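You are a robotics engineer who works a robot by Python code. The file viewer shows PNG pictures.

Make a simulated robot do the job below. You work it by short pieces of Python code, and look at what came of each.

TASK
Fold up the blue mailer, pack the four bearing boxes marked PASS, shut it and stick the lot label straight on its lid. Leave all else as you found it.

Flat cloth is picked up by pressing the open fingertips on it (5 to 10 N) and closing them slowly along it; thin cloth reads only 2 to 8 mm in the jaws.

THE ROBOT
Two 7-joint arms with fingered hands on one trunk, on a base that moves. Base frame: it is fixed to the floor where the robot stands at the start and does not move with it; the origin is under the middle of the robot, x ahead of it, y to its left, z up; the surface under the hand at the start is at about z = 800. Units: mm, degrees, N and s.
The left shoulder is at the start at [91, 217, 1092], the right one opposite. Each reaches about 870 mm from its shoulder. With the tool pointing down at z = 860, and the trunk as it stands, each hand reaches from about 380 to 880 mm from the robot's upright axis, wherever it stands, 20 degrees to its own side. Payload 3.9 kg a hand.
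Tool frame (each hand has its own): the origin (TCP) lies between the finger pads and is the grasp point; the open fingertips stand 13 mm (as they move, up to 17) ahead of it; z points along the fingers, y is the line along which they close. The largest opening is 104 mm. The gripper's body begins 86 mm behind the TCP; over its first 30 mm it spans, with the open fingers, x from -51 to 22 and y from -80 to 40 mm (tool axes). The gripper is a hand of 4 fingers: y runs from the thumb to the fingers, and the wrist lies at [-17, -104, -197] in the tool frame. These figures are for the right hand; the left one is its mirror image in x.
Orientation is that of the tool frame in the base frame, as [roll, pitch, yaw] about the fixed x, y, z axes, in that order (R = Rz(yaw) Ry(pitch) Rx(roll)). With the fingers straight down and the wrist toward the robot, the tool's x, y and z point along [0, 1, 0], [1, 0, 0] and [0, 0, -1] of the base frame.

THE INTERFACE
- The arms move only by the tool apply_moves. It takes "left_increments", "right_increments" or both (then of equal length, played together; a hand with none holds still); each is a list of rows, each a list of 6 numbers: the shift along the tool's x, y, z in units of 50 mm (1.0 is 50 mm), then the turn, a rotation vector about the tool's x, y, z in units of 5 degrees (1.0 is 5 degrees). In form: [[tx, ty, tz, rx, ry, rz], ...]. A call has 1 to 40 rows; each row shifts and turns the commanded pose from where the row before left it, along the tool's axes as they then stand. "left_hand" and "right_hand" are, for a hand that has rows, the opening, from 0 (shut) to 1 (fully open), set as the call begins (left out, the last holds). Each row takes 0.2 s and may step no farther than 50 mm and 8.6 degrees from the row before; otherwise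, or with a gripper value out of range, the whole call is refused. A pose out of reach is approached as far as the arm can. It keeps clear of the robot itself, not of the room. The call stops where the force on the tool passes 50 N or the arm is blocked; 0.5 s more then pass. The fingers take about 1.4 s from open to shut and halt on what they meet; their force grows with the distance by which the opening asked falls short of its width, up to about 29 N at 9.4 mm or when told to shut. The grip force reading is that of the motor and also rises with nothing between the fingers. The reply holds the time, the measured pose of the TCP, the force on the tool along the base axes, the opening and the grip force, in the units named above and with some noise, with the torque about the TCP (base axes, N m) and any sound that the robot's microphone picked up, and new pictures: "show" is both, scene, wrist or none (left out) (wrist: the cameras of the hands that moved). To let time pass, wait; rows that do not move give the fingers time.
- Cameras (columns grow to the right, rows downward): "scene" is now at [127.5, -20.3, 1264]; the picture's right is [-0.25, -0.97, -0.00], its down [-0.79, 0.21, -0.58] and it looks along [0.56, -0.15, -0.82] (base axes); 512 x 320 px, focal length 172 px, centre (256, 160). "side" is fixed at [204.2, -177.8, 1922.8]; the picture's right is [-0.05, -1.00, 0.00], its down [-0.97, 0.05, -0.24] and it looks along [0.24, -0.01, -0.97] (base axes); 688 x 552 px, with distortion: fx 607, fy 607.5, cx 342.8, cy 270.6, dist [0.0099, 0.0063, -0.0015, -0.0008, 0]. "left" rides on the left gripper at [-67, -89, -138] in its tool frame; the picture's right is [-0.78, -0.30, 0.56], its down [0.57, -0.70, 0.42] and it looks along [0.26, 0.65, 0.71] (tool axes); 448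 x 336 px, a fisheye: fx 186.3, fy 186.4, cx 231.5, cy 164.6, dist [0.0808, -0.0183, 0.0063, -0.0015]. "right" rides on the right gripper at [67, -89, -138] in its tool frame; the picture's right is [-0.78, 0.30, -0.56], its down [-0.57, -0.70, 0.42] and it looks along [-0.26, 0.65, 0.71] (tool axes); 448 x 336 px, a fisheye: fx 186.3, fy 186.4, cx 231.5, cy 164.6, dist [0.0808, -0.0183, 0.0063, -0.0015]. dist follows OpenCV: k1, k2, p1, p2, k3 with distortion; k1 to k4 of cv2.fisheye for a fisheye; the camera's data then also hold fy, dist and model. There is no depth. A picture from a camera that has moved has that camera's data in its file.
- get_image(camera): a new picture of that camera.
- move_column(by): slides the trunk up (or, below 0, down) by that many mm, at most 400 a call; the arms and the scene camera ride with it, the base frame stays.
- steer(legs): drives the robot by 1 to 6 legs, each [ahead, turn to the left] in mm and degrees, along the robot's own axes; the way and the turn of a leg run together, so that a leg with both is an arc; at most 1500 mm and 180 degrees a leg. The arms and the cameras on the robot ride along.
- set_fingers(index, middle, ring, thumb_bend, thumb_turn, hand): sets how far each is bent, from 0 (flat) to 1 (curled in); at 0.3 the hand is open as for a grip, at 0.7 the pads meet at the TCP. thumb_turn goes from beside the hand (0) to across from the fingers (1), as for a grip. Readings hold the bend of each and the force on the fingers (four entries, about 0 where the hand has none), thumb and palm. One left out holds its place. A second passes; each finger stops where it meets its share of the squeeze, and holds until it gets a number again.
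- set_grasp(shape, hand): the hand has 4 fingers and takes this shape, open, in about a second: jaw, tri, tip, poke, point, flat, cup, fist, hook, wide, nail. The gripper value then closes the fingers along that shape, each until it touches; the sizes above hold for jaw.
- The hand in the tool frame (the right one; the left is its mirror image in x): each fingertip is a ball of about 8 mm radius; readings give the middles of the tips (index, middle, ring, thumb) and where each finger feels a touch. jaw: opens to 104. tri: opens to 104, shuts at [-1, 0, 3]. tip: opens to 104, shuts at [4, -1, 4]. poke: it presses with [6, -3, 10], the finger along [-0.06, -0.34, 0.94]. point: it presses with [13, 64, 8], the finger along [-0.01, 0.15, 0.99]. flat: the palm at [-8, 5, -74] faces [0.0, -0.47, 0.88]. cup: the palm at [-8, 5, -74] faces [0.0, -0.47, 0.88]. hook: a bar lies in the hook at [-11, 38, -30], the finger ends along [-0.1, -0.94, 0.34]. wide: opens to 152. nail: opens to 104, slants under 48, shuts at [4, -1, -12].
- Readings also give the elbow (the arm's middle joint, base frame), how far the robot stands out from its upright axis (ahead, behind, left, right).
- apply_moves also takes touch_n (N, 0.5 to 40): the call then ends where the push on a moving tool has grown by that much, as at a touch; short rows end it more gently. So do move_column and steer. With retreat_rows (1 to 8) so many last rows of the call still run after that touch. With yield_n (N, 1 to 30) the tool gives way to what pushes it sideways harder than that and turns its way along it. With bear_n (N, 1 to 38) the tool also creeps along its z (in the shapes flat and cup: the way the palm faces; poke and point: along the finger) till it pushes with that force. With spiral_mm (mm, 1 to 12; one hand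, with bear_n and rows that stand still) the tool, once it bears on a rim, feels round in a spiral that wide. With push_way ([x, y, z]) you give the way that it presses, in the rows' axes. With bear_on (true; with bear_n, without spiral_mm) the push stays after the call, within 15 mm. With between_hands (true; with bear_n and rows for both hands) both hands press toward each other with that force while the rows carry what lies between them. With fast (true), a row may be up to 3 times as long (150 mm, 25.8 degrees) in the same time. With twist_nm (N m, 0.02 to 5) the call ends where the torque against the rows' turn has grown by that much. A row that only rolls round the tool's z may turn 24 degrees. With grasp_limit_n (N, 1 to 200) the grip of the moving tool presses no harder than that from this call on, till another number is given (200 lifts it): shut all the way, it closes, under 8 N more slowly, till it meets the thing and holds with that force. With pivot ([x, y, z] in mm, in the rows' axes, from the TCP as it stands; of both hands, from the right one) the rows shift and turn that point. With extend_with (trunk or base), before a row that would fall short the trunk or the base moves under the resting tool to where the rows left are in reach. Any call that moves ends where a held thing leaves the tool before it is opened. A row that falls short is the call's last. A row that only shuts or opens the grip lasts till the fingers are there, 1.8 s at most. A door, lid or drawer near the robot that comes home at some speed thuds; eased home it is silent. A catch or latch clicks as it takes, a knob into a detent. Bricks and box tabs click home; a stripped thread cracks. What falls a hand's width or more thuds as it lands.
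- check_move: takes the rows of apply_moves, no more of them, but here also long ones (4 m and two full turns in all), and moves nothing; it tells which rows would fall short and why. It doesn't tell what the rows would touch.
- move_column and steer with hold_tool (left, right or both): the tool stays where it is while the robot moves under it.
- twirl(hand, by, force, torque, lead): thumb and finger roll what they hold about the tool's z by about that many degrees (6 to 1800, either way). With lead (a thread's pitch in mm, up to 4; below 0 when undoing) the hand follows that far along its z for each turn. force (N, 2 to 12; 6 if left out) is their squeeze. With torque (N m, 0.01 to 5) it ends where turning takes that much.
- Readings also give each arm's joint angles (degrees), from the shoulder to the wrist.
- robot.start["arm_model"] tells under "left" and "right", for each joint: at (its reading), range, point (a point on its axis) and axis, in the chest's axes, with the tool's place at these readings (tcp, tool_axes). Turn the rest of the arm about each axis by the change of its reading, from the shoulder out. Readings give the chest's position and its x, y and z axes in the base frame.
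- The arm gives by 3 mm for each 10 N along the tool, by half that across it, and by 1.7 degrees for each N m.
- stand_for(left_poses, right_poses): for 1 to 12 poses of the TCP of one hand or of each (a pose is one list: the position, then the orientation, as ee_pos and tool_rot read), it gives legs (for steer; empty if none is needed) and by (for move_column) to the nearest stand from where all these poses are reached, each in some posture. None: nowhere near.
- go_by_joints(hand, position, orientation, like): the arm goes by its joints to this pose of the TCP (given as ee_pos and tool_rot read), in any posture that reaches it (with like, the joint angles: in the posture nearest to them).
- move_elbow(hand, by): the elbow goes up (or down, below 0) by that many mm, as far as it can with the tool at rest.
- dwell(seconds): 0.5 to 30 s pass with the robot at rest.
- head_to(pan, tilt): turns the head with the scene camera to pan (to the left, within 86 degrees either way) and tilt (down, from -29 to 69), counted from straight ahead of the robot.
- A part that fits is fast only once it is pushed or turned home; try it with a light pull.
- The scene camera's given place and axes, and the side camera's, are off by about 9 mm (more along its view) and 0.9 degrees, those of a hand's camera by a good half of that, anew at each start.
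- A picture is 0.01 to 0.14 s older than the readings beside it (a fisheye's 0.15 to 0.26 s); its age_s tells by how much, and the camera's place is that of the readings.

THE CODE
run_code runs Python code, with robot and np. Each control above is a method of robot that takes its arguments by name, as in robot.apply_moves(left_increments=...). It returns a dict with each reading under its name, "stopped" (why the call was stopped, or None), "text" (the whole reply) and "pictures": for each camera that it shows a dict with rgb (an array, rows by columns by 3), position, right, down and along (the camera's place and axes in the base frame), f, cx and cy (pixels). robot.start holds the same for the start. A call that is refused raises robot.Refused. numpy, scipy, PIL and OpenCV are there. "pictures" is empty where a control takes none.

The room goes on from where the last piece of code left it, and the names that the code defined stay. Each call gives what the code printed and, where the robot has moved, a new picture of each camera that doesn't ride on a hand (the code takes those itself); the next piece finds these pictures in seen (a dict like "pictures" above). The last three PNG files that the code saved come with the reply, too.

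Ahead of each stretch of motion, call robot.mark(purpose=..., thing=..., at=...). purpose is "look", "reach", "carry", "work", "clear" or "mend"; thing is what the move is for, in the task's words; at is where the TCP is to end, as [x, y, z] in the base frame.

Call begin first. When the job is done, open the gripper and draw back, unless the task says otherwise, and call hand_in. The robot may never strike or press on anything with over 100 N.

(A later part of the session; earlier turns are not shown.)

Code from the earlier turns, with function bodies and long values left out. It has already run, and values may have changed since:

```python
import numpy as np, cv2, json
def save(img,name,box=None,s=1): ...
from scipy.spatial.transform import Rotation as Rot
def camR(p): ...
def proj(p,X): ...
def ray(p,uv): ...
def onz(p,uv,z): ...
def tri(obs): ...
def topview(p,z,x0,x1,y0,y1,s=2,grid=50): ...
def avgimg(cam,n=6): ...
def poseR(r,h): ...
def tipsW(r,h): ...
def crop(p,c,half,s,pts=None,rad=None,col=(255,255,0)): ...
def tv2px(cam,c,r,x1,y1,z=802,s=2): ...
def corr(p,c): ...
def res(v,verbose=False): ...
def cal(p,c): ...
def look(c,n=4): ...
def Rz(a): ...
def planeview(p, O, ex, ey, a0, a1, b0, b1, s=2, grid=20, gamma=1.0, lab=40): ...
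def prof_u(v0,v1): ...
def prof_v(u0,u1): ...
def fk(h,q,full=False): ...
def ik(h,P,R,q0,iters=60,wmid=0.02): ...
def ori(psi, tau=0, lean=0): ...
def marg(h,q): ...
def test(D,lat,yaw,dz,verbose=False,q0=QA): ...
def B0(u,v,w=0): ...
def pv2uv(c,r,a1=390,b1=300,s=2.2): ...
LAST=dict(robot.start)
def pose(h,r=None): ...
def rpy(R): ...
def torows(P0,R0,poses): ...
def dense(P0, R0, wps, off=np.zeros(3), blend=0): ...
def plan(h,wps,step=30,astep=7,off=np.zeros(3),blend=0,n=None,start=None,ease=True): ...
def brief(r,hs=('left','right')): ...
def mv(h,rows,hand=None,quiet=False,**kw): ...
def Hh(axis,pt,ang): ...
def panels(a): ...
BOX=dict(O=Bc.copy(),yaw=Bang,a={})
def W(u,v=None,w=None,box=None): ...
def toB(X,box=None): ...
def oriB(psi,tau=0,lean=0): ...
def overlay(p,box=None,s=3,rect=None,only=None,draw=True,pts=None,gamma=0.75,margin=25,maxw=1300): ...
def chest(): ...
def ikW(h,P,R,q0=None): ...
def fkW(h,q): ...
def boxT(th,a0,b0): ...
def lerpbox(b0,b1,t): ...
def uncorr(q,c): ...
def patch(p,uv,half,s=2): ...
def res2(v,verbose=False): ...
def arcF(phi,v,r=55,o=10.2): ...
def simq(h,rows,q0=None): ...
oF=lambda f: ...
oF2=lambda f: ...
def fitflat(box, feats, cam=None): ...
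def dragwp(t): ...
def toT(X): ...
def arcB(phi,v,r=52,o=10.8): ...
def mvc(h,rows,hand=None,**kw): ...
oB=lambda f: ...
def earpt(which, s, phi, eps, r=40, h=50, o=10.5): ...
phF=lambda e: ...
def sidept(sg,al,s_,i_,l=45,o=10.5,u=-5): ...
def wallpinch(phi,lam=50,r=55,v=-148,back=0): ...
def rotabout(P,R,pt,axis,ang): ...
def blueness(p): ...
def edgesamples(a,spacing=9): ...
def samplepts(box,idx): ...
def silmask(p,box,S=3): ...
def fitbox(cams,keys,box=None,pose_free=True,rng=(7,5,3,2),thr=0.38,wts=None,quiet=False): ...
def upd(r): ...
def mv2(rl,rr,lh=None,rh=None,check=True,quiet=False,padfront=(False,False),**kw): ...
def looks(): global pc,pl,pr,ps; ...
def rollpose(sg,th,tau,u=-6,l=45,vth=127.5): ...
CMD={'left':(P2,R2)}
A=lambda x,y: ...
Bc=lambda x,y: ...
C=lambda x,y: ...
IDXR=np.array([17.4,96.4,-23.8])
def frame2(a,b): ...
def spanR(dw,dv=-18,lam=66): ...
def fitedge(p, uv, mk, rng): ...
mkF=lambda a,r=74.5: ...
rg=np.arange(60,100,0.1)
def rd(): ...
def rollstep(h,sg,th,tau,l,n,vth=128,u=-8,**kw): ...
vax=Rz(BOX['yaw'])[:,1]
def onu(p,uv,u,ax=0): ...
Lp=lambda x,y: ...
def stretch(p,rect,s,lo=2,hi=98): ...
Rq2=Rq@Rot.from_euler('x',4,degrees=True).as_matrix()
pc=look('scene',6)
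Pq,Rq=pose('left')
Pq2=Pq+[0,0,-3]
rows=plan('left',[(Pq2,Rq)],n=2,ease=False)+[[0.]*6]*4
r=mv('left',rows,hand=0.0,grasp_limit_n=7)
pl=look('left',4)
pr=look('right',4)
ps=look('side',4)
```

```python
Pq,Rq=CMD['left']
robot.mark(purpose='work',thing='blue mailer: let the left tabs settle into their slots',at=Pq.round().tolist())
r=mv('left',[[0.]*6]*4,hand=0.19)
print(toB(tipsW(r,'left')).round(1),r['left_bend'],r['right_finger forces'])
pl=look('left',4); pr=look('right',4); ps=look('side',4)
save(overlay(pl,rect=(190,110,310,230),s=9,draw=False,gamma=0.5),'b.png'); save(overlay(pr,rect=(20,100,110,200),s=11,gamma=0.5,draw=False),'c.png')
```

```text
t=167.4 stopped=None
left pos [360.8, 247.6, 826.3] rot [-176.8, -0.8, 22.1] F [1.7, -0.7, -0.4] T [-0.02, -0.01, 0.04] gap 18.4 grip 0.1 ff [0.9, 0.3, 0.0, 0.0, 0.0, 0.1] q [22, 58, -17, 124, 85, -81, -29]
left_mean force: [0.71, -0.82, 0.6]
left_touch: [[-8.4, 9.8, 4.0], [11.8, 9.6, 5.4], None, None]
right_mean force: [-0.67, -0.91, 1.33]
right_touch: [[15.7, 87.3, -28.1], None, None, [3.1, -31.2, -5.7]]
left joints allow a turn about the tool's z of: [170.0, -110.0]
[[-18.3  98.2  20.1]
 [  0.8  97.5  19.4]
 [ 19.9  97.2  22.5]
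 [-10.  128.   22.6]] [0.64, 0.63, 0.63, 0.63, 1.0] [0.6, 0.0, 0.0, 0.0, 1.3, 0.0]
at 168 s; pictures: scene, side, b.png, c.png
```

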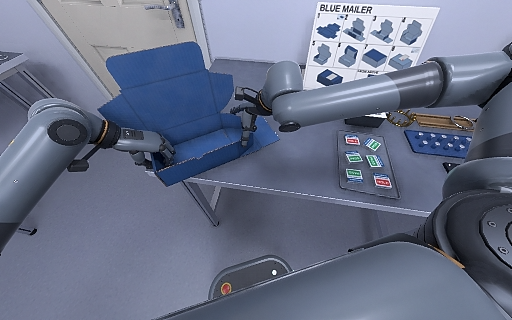

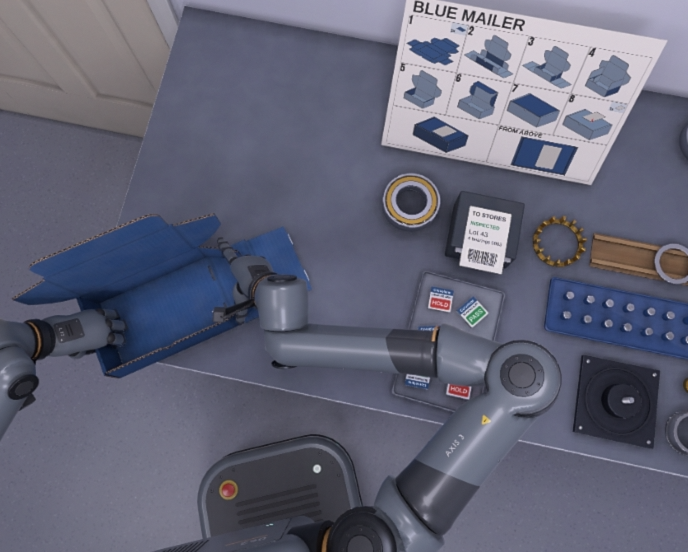

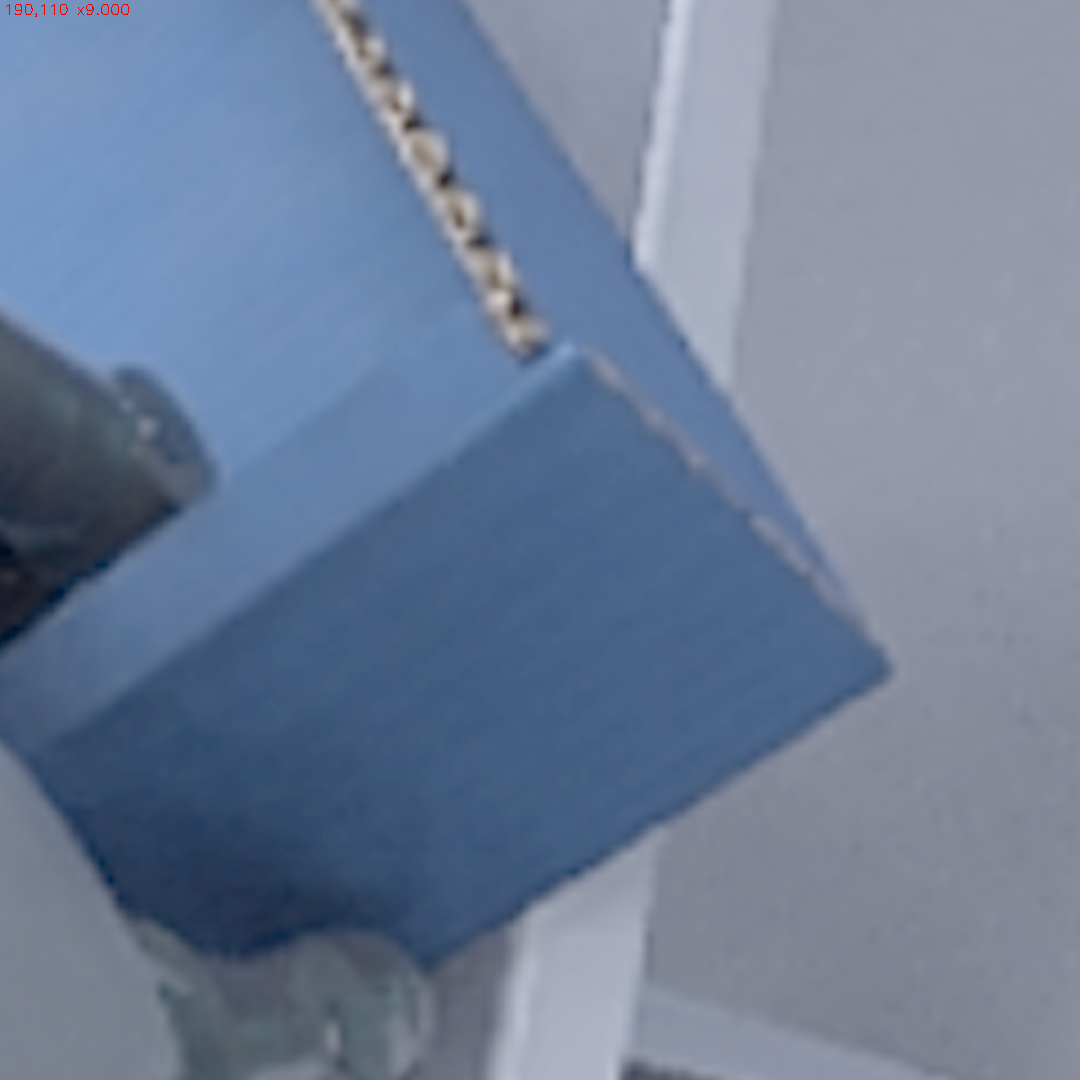

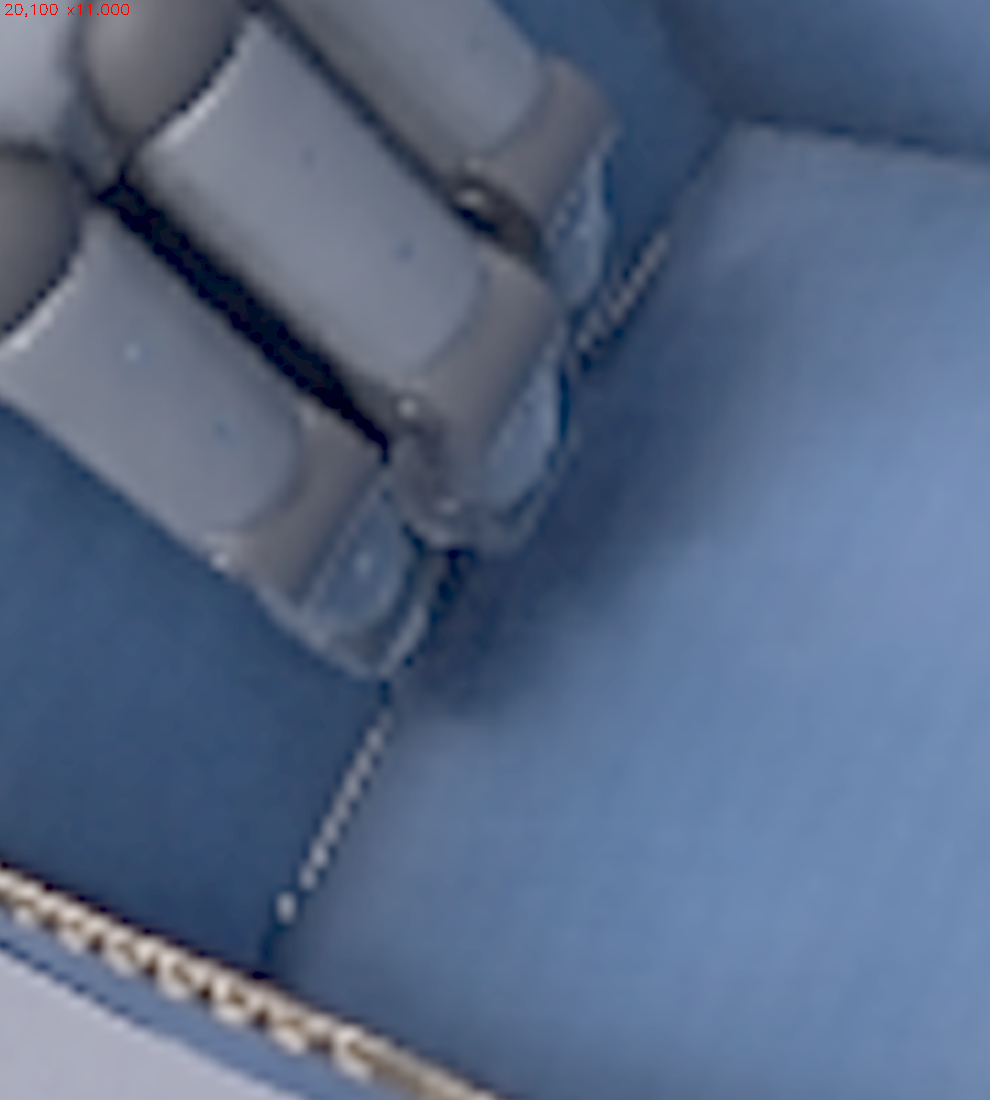

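```python
robot.mark(purpose='work',thing='blue mailer: hold left inner wall against the ears',at=pose('left')[0].round().tolist())
r=mv('left',[[0.]*6]*3,hand=0.0,grasp_limit_n=16)
P,R=pose('right')
robot.mark(purpose='clear',thing='blue mailer: let go of the long walls',at=(P+[0,0,45]).round().tolist())
r=upd(robot.set_fingers(index=0.0,thumb_bend=0.05,hand='right')); print(r['right_bend'],r['right_fingertips'],r['right_finger forces'],r['left_finger forces'])
looks()
fitbox([ps,pc,pr,pl],['B','oL'])
print([fitedge(pl,(190+x/9,110+y/9),mkF,rg) for x,y in[(400,120)]])
tp=tipsW(LAST,'right')
save(overlay(ps,pts=tp),'a.png'); save(overlay(pl,rect=(190,110,310,230),s=9,gamma=0.5),'b.png'); save(overlay(pr,rect=(0,0,448,336),s=2.8,pts=tp),'c.png')
```

```text
t=168.7 stopped=None
left pos [359.6, 249.9, 825.9] rot [-176.8, -0.8, 22.0] F [-1.3, 1.1, 1.1] T [0.0, 0.03, -0.1] gap 12.6 grip 16.1 ff [3.9, 3.1, 2.3, 0.0, 11.4, 0.0] q [22, 58, -17, 124, 85, -81, -29]
left_mean force: [-0.09, 0.3, 0.37]
left_touch: [[-8.2, 6.2, 3.3], [11.3, 7.1, 3.3], [31.2, 7.7, 0.9], [0.6, -2.5, 0.5]]
right_mean force: [-0.14, -0.72, 0.85]
right_touch: [[16.4, 88.2, -27.3], None, None, [2.5, -29.4, -10.2]]
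left joints allow a turn about the tool's z of: [170.0, -110.0]
[0.06, 0.9, 0.9, 0.21, 1.0] [[16.0, 89.7, -19.7], [-11.6, -13.4, -37.4], [-28.9, -15.6, -42.3], [-5.7, -60.1, -0.5]] [1.5, 0.0, 0.0, 0.1, 0.0, 0.1] [4.8, 3.7, 3.0, 0.0, 12.0, 0.0]
O [414.  144.8] yaw 21.77 {'B': np.float64(91.1), 'oL': np.float64(88.9)} n [172, 184, 95, 145] med 0.53
[np.float64(91.40000000000045)]
at 170 s; pictures: scene, side, a.png, b.png, c.png
```

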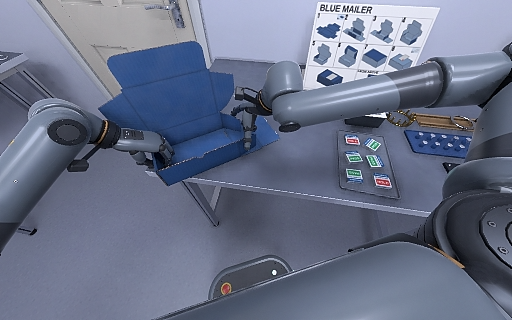

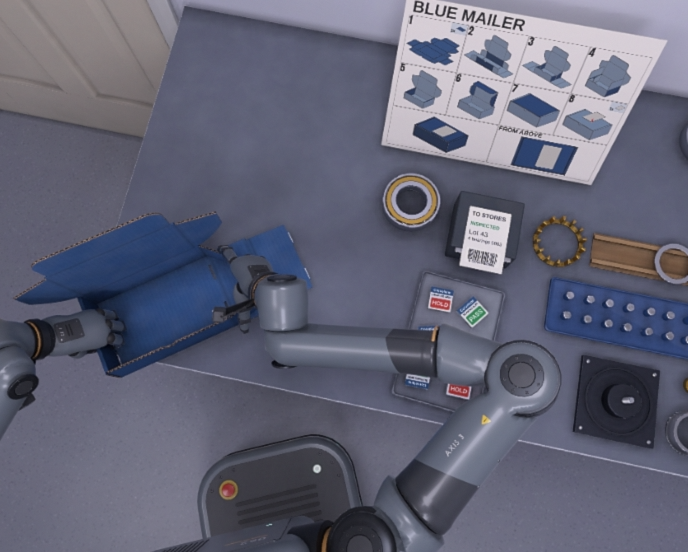

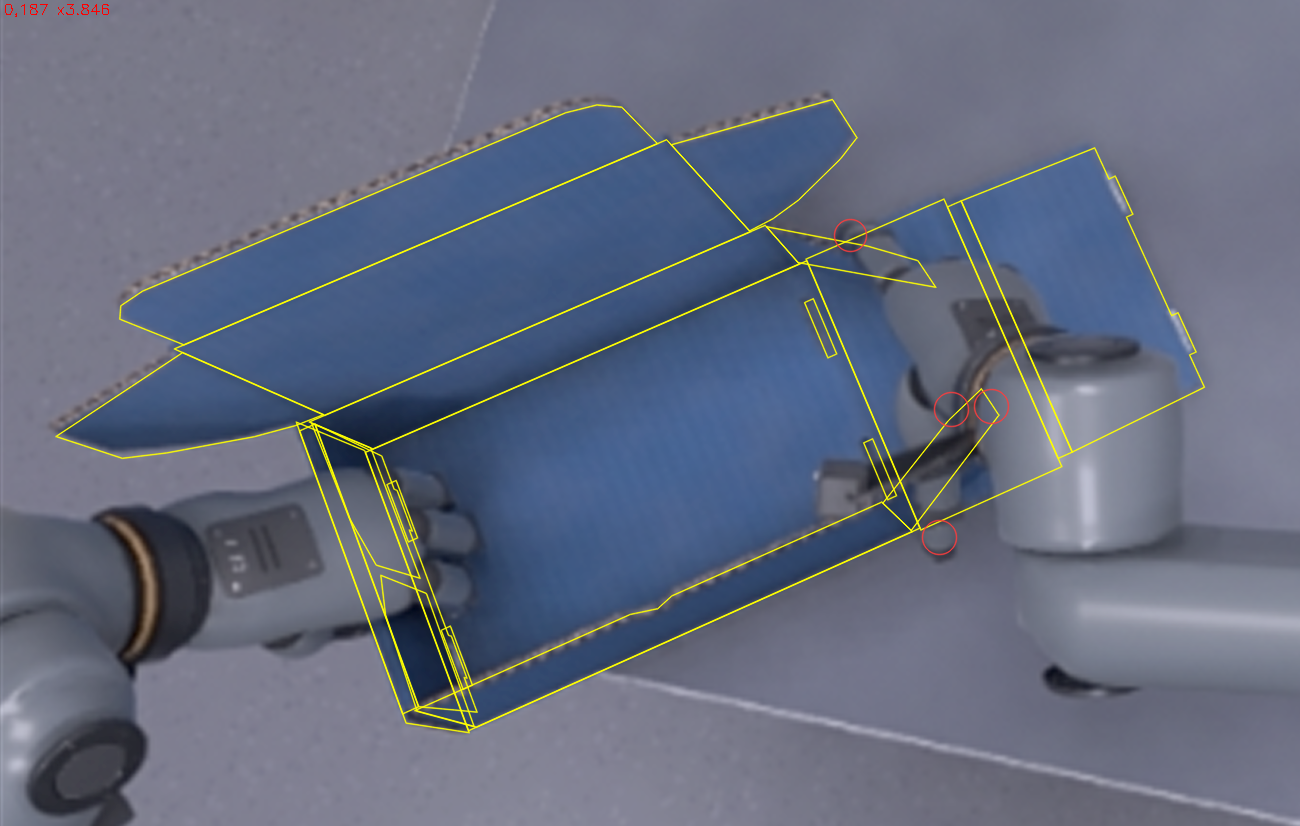

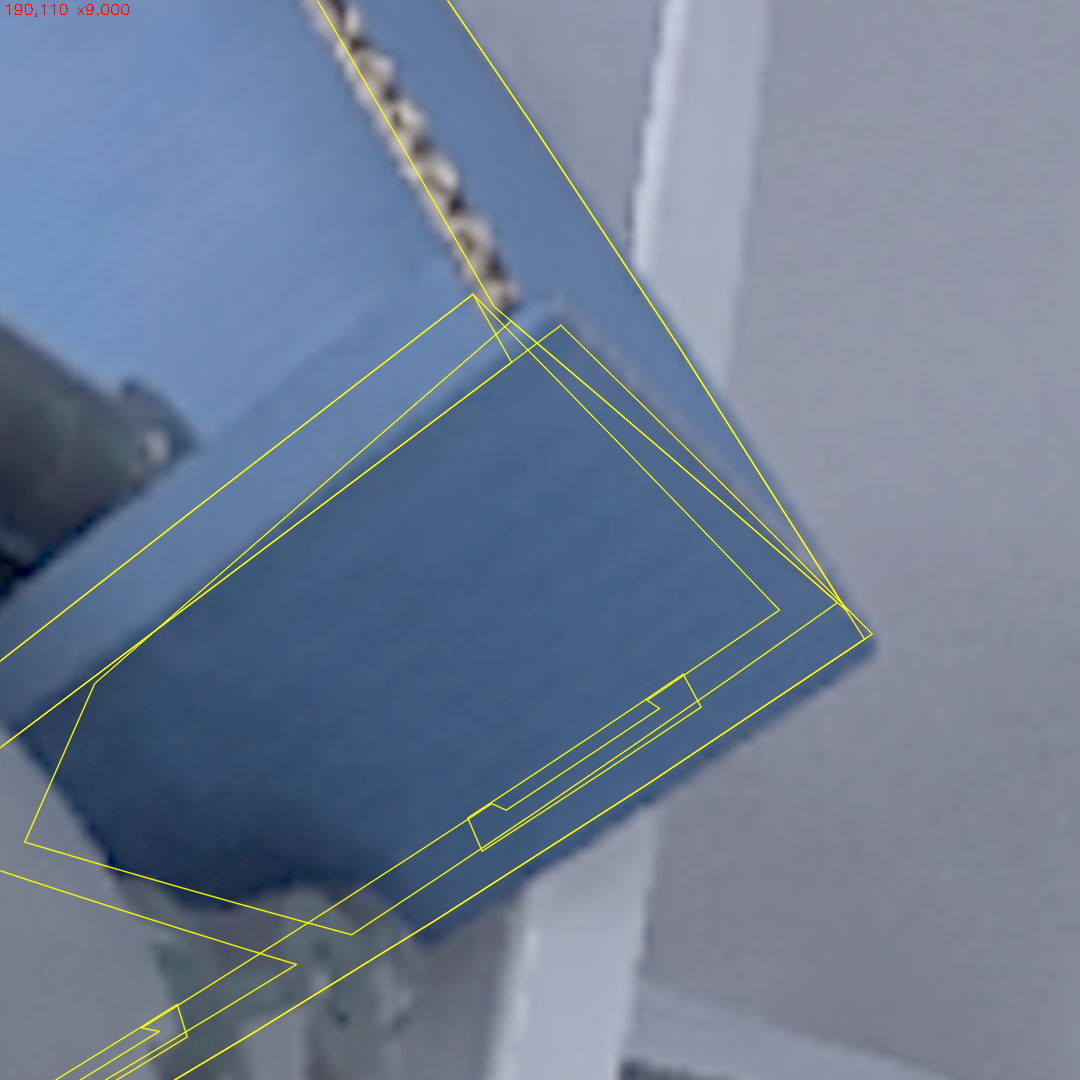

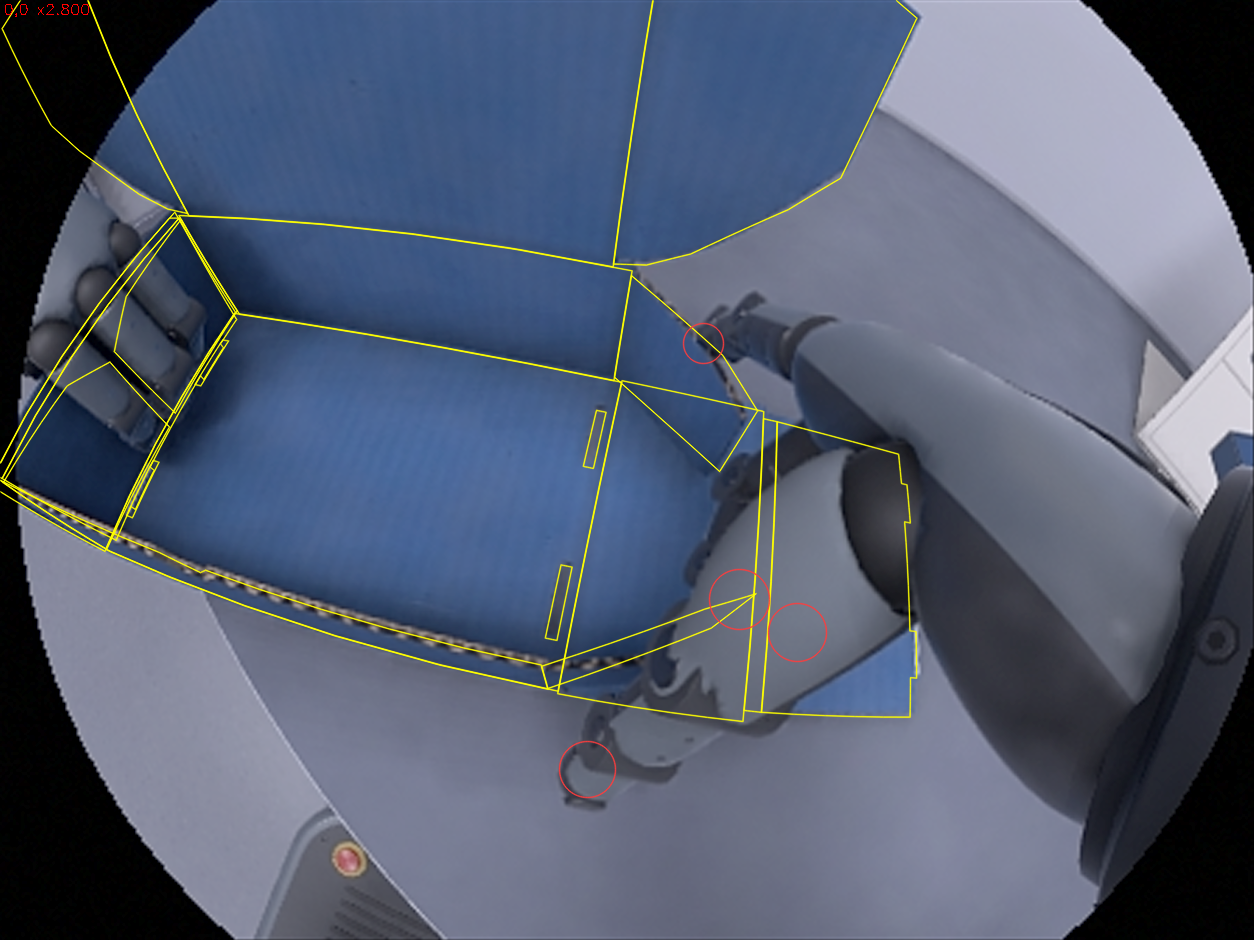

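```python
import copy
def carrybox(h,O2,yaw2,start=None,dz=0):
    P,R=start or pose(h); Q=Rz(yaw2-BOX['yaw']); O2=np.array([O2[0],O2[1],BOX['O'][2]])
    return O2+Q@(P-BOX['O'])+[0,0,dz],Q@R,dict(O=O2,yaw=yaw2,a=copy.deepcopy(BOX['a']))
Pn,Rn,NB=carrybox('left',(452,112),16.0)
print(toT(W(-75,117,0,box=NB)),toT(W(75,117,0,box=NB)))
Rp=ori(NB['yaw'],-38)
P,R=pose('right'); t0=P+R@IDXR; print(toB(t0).round(1))
Rm=Rot.from_matrix(R)*Rot.from_rotvec(0.3*(Rot.from_matrix(R).inv()*Rot.from_matrix(Rp)).as_rotvec())
wps=[(W(76,-153,86),R),(W(25,-135,112),Rm.as_matrix()),(W(-50,30,118,box=NB),Rp),(W(-55,111,97,box=NB),Rp)]
rr=plan('right',wps,step=30,astep=7,off=IDXR,blend=15)
rl=[[0.]*6]*4+plan('left',[(Pn,Rn)],n=len(rr)-5)
print(len(rr),simq('right',rr),simq('left',rl))
Pe=wps[-1][0]-Rp@IDXR
robot.mark(purpose='reach',thing='blue mailer: slide it onto the table, right index to the left wall top',at=Pe.round().tolist())
r=mv2(rl,rr); CMD['left']=(Pn,Rn); CMD['right']=(Pe,Rp)
BOX.update(NB); BOX['a'].update(eFR=18,eBR=20)
print(r['right_bend'],r['right_fingertips'])
looks()
fitbox([ps,pc,pr,pl],['B','oL'])
tp=tipsW(LAST,'right'); print(toB(tp).round(1),toB(tipsW(LAST,'left')).round(1))
save(overlay(ps,pts=tp),'a.png'); save(overlay(pl,rect=(150,40,330,230),s=6,gamma=0.6,pts=tp),'b.png'); save(overlay(pr,rect=(0,0,448,336),s=2.8,pts=tp),'c.png')
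```

```text
[   9.70258982 -103.77446114] [138.68043056 -27.19302345]
[  63.1 -147.    63.3]
12 ([(11, 0), (12, 0), (10, 0), (9, 0), (12, 0), (15, 0), (20, 0), (26, 0), (29, 0), (32, 0), (32, 0), (33, 0)], array([107.,  36., -79., 109., 111., -82.,  87.])) ([(19, 0), (19, 0), (19, 0), (19, 0), (20, 0), (21, 0), (23, 0), (26, 0), (28, 0), (29, 0), (30, 0)], array([ 47.,  65., -44., 114.,  97., -68., -34.]))
t=173.7 stopped=None
left pos [408.5, 221.7, 825.0] rot [-177.0, -0.8, 16.3] F [0.6, -0.4, 0.5] T [-0.02, 0.0, -0.01] gap 12.3 grip 15.9 ff [6.0, 3.9, 1.7, 0.0, 11.9, 0.0] q [34, 50, -25, 114, 84, -83, -34]
right pos [285.4, 162.2, 939.4] rot [-141.9, 0.0, 106.1] F [0.4, 0.2, -0.3] T [0.02, 0.03, 0.01] gap 156.0 grip 0.0 ff [0.0, 0.1, 0.0, 0.1, 0.1, 0.0] q [105, 36, -77, 109, 109, -84, 87]
left_touch: [[-7.7, 8.0, 3.5], [10.4, 6.1, 2.7], [30.6, 4.3, 0.3], [-0.1, -2.1, 0.9]]
left joints allow a turn about the tool's z of: [130.0, -50.0]
right joints allow a turn about the tool's z of: [30.0, -160.0]
[0.0, 0.9, 0.9, 0.12, 1.0] [[17.2, 95.6, -25.2], [-11.6, -13.4, -37.4], [-28.9, -15.6, -42.3], [-6.6, -73.6, -5.2]]
O [459.4 116.4] yaw 21.24 {'B': np.float64(91.1), 'oL': np.float64(89.4)} n [150, 133, 53, 149] med 0.57
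[[ -53.6  114.7   97.9]
 [-134.1   93.1  174.8]
 [-134.4   75.7  180. ]
 [-200.6  104.1  186.6]] [[-1.820e+01  1.042e+02  2.040e+01]
 [-1.000e-01  1.040e+02  1.870e+01]
 [ 2.000e+01  1.042e+02  2.280e+01]
 [-8.500e+00  1.241e+02  2.160e+01]]
at 174 s; pictures: scene, side, a.png, b.png, c.png
```

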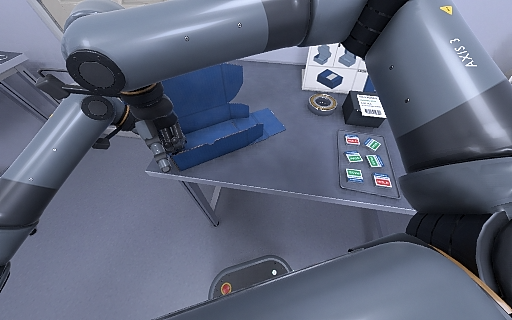

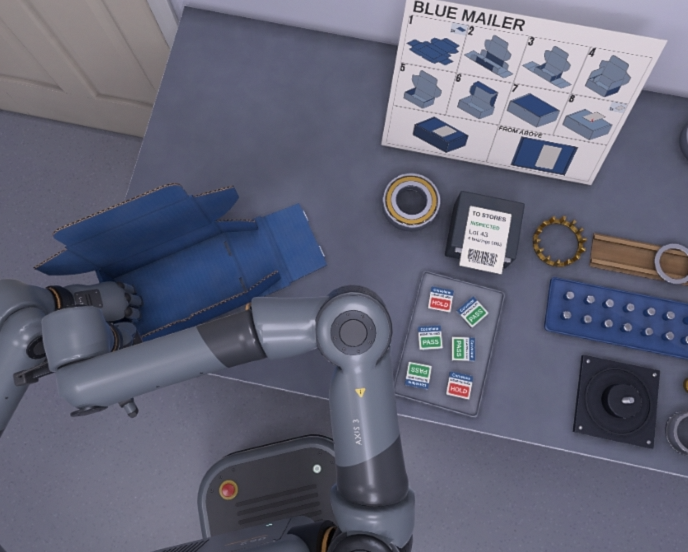

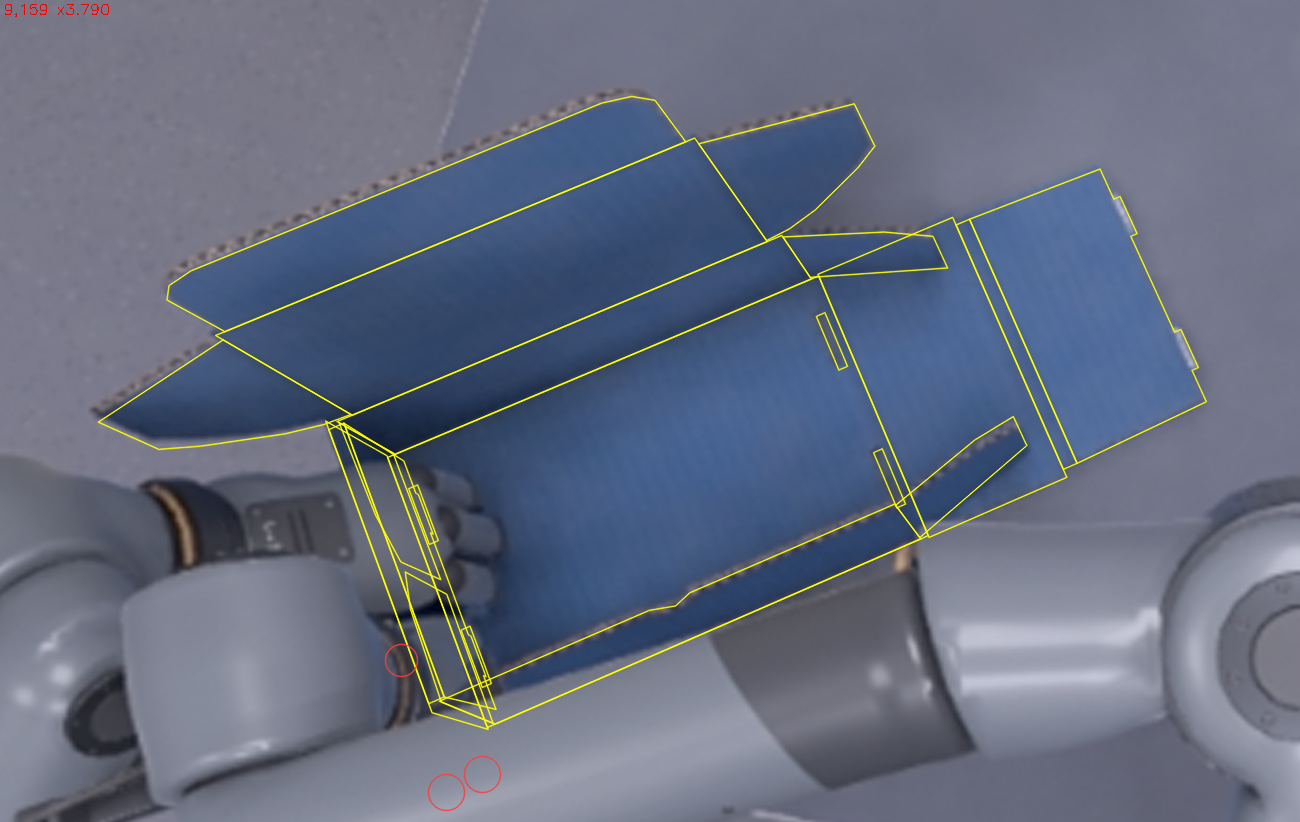

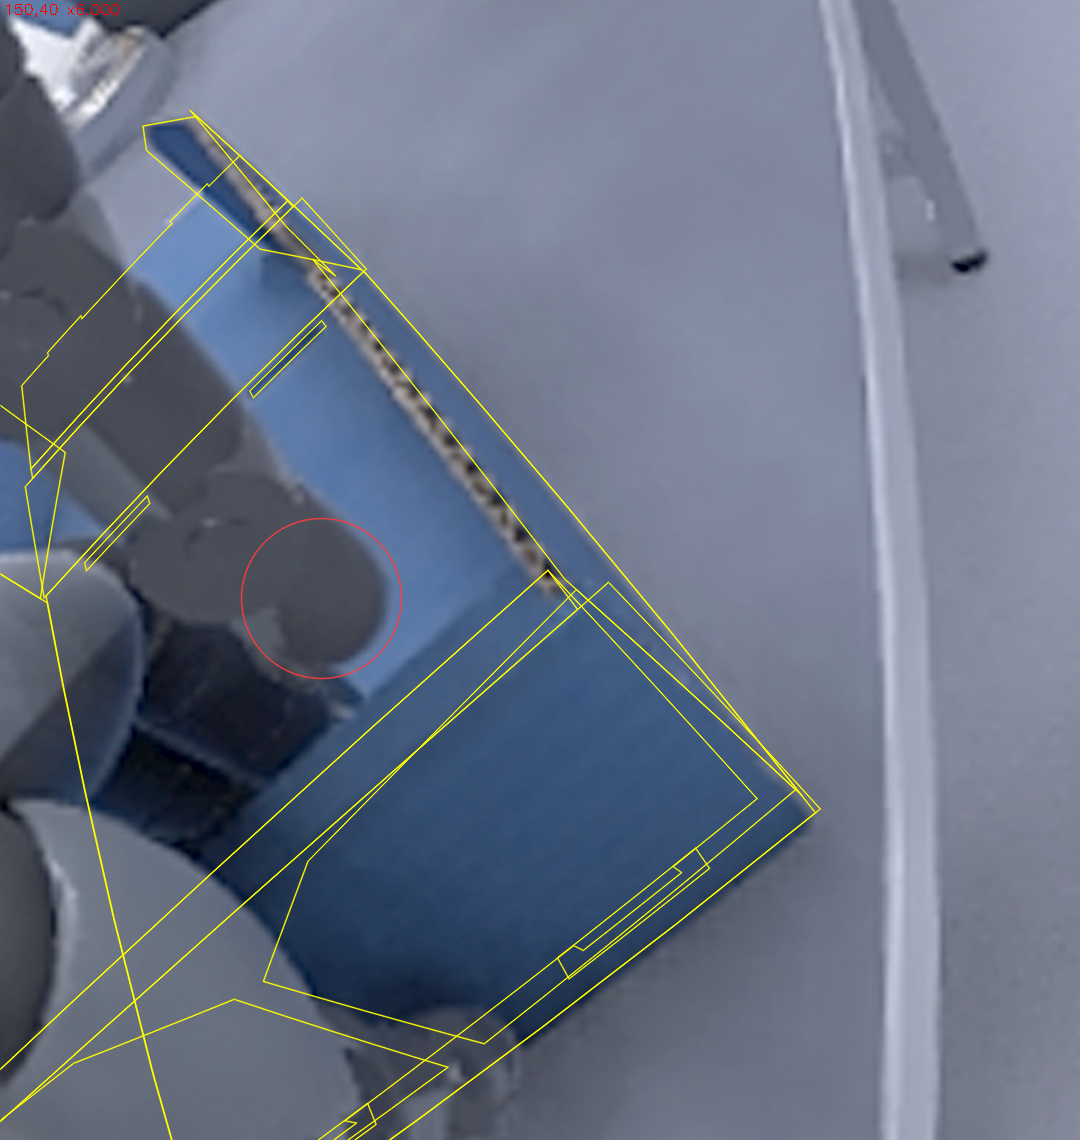

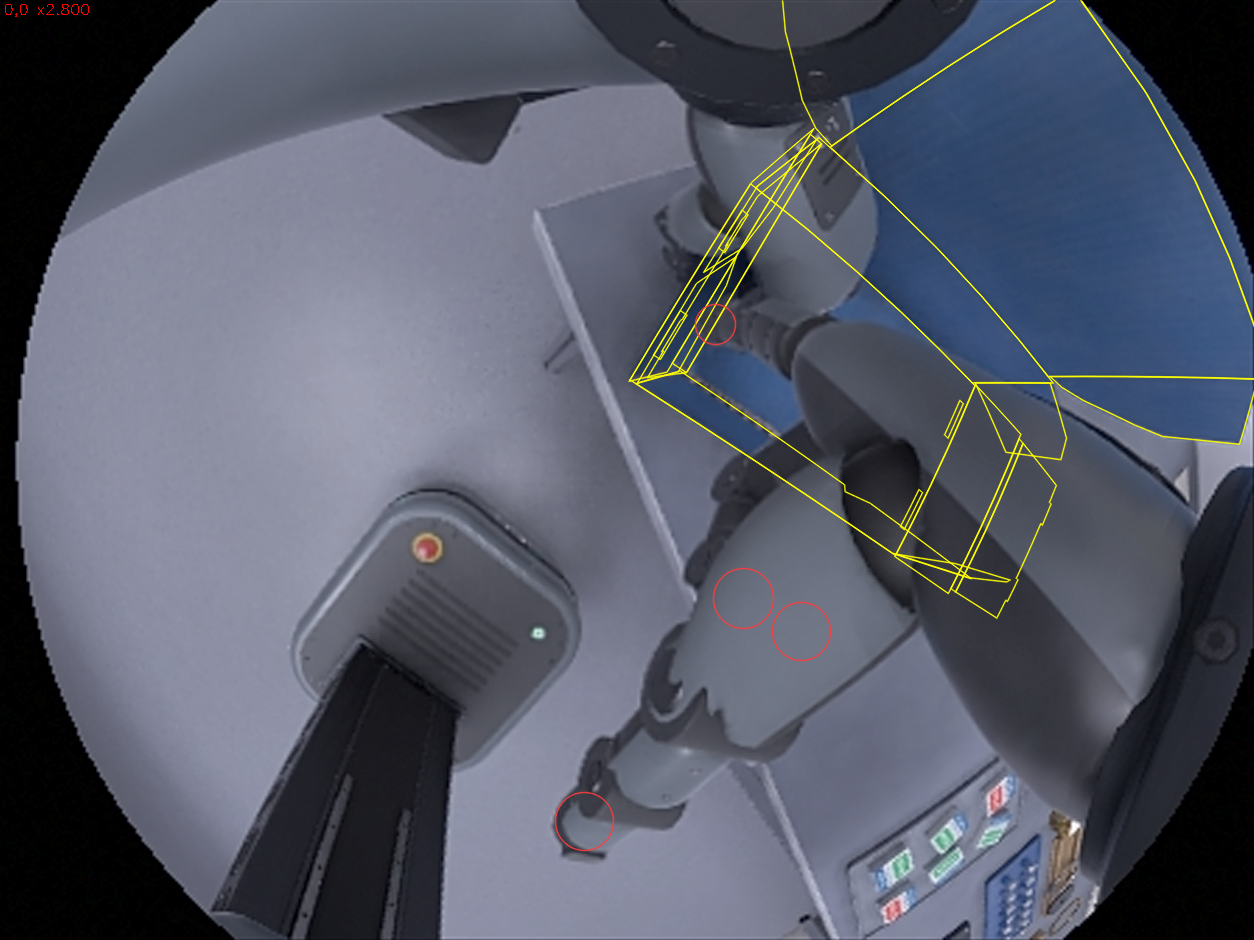

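```python
Pc,Rc=CMD['right']; t=toB(tipsW(LAST,'right')[0])
d1=Rz(BOX['yaw'])@np.array([0,111.3-t[1],-8]); d2=d1+[0,0,-22]
rr=plan('right',[(Pc+d1,Rc),(Pc+d2,Rc)],step=5,start=(Pc,Rc),ease=False)
robot.mark(purpose='work',thing='blue mailer: press left wall top until the tabs click',at=(Pc+d1+[0,0,-9]).round().tolist())
r=mv('right',rr,touch_n=16); print(r['left_wrist_force'],r['left_finger forces'],r['left_finger_gap'],r['right_fingertips'][0])
tp=tipsW(LAST,'right'); print(toB(tp)[0].round(1))
pl=look('left')
save(overlay(pl,rect=(150,80,310,230),s=7,gamma=0.6,draw=False),'b.png')
```

```text
t=175.6 stopped=stopped in row 7 (right hand): the force on the tool changed by as much as was asked; the commanded pose now lies on the row's line, as far along as the tool got
right pos [287.3, 157.9, 924.7] rot [-143.2, 0.0, 105.8] F [-1.7, -0.9, 2.9] T [0.1, -0.15, 0.0] gap 158.4 grip 1.0 ff [2.9, 0.0, 0.0, 0.1, 0.1, 0.0] q [104, 36, -79, 111, 106, -82, 88]
left_touch: [[-7.4, 8.6, 3.1], [11.1, 6.6, 2.9], [30.1, 4.1, -0.1], [-0.5, -1.3, 1.2]]
right_touch: [[19.1, 100.2, -21.9], None, None, None]
right joints allow a turn about the tool's z of: [20.0, -160.0]
stopped in row 7 (right hand): the force on the tool changed by as much as was asked; the commanded pose now lies on the row's line, as far along as the tool got
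[-1.0, -2.3, 1.1] [6.7, 3.6, 1.7, 0.0, 11.3, 0.0] 11.9 [17.1, 97.4, -26.0]
[-50.6 109.2  84.9]
at 176 s; pictures: scene, side, b.png
```

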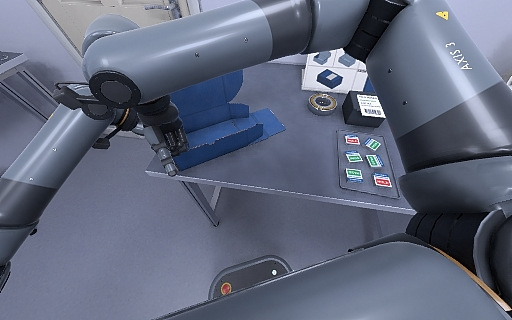

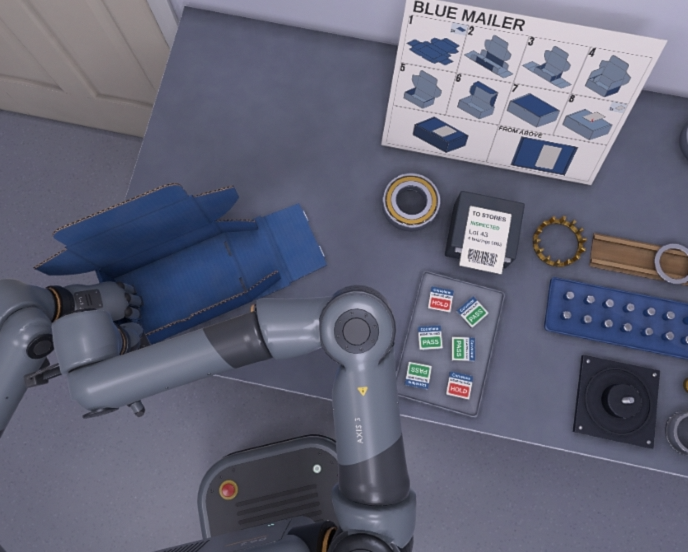

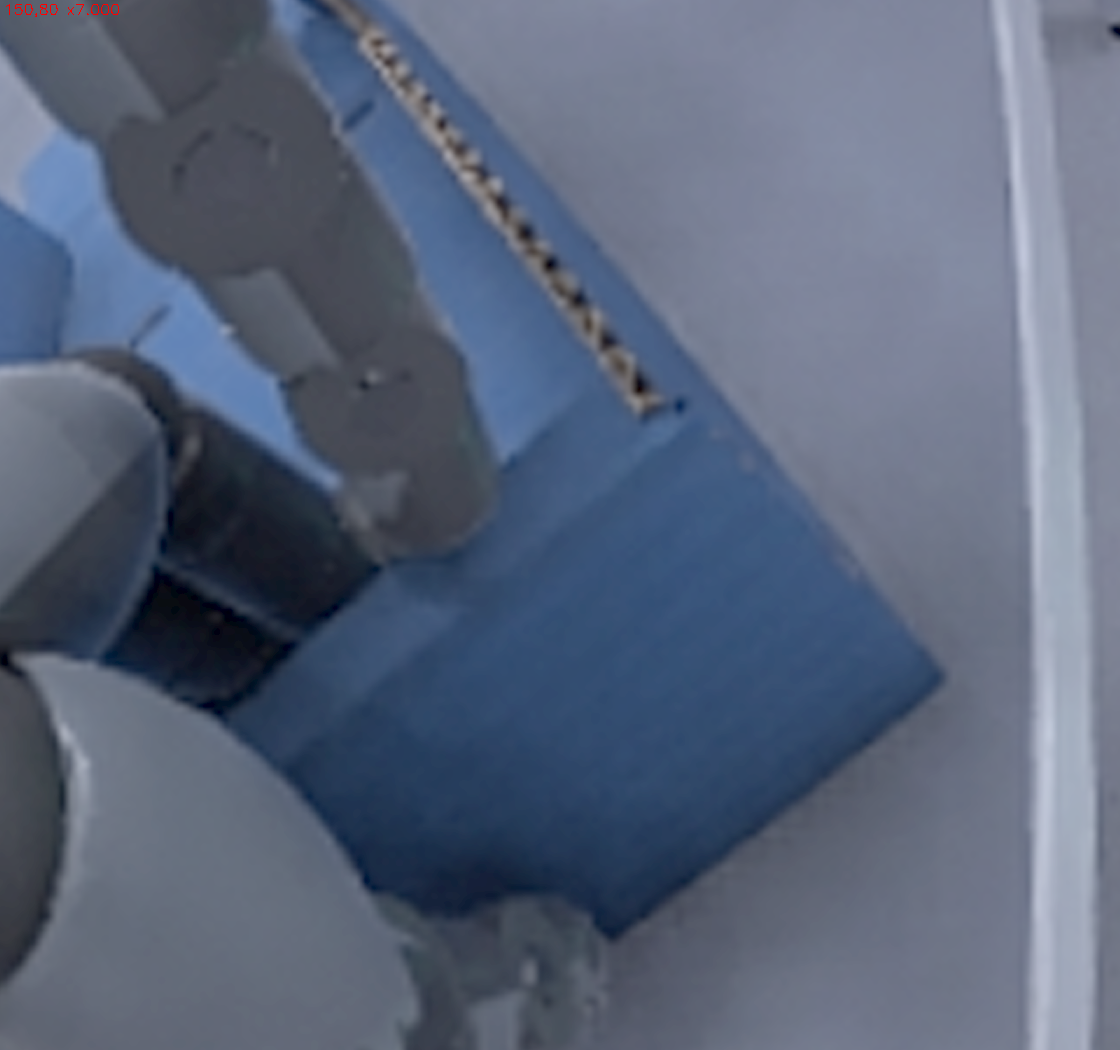

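```python
robot.mark(purpose='work',thing='blue mailer: press left wall top until the tabs click',at=(pose('right')[0]+[0,0,-4]).round().tolist())
r=mv('left',[[0.]*6]*2,hand=0.0,grasp_limit_n=7)
P,R=pose('right')
rr=plan('right',[(P+[0,0,-22]+1.0*Rz(BOX['yaw'])[:,1],R)],step=3.7,ease=False)
r=mv('right',rr,touch_n=26); print(r['left_wrist_force'],r['left_finger forces'],r['left_finger_gap'],r['right_fingertips'][0])
tp=tipsW(LAST,'right'); print(toB(tp)[0].round(1))
pl=look('left')
save(overlay(pl,rect=(150,80,310,230),s=7,gamma=0.6,draw=False),'b.png')
```

```text
t=176.5 stopped=None
left pos [409.4, 220.9, 824.8] rot [-176.9, -0.9, 16.3] F [-1.0, -1.2, 2.3] T [0.01, 0.0, -0.04] gap 12.5 grip 7.6 ff [2.5, 2.1, 1.1, 0.0, 4.5, 0.1] q [34, 50, -25, 113, 84, -83, -34]
left_mean force: [-0.88, -1.83, 2.14]
left_touch: [[-8.4, 7.3, 3.6], [11.0, 5.8, 3.1], [29.9, 4.1, 1.1], [1.0, -3.2, 1.3]]
right_mean force: [0.04, -0.87, 1.59]
right_touch: [[19.9, 103.7, -26.9], None, None, None]
left joints allow a turn about the tool's z of: [130.0, -50.0]
t=178.2 stopped=None
right pos [289.0, 163.5, 910.4] rot [-146.6, -1.3, 106.1] F [-1.7, -2.4, 22.6] T [1.08, -2.19, -0.18] gap 164.7 grip 11.8 ff [22.8, 0.1, 0.0, 0.1, 0.0, 0.0] q [103, 37, -80, 113, 101, -79, 90]
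left_touch: [[-8.8, 6.7, 4.3], [10.0, 5.1, 4.8], [30.0, 3.4, 1.4], [2.1, -4.0, 2.3]]
right_touch: [[22.3, 110.2, -33.4], None, None, None]
right joints allow a turn about the tool's z of: [20.0, -160.0]
heard: click, click
[-0.4, 3.0, 1.3] [1.3, 1.1, 0.4, 0.1, 5.0, 0.0] 9.4 [16.4, 101.5, -33.5]
[-37.4 113.4  80.6]
at 178 s; pictures: scene, side, b.png
```

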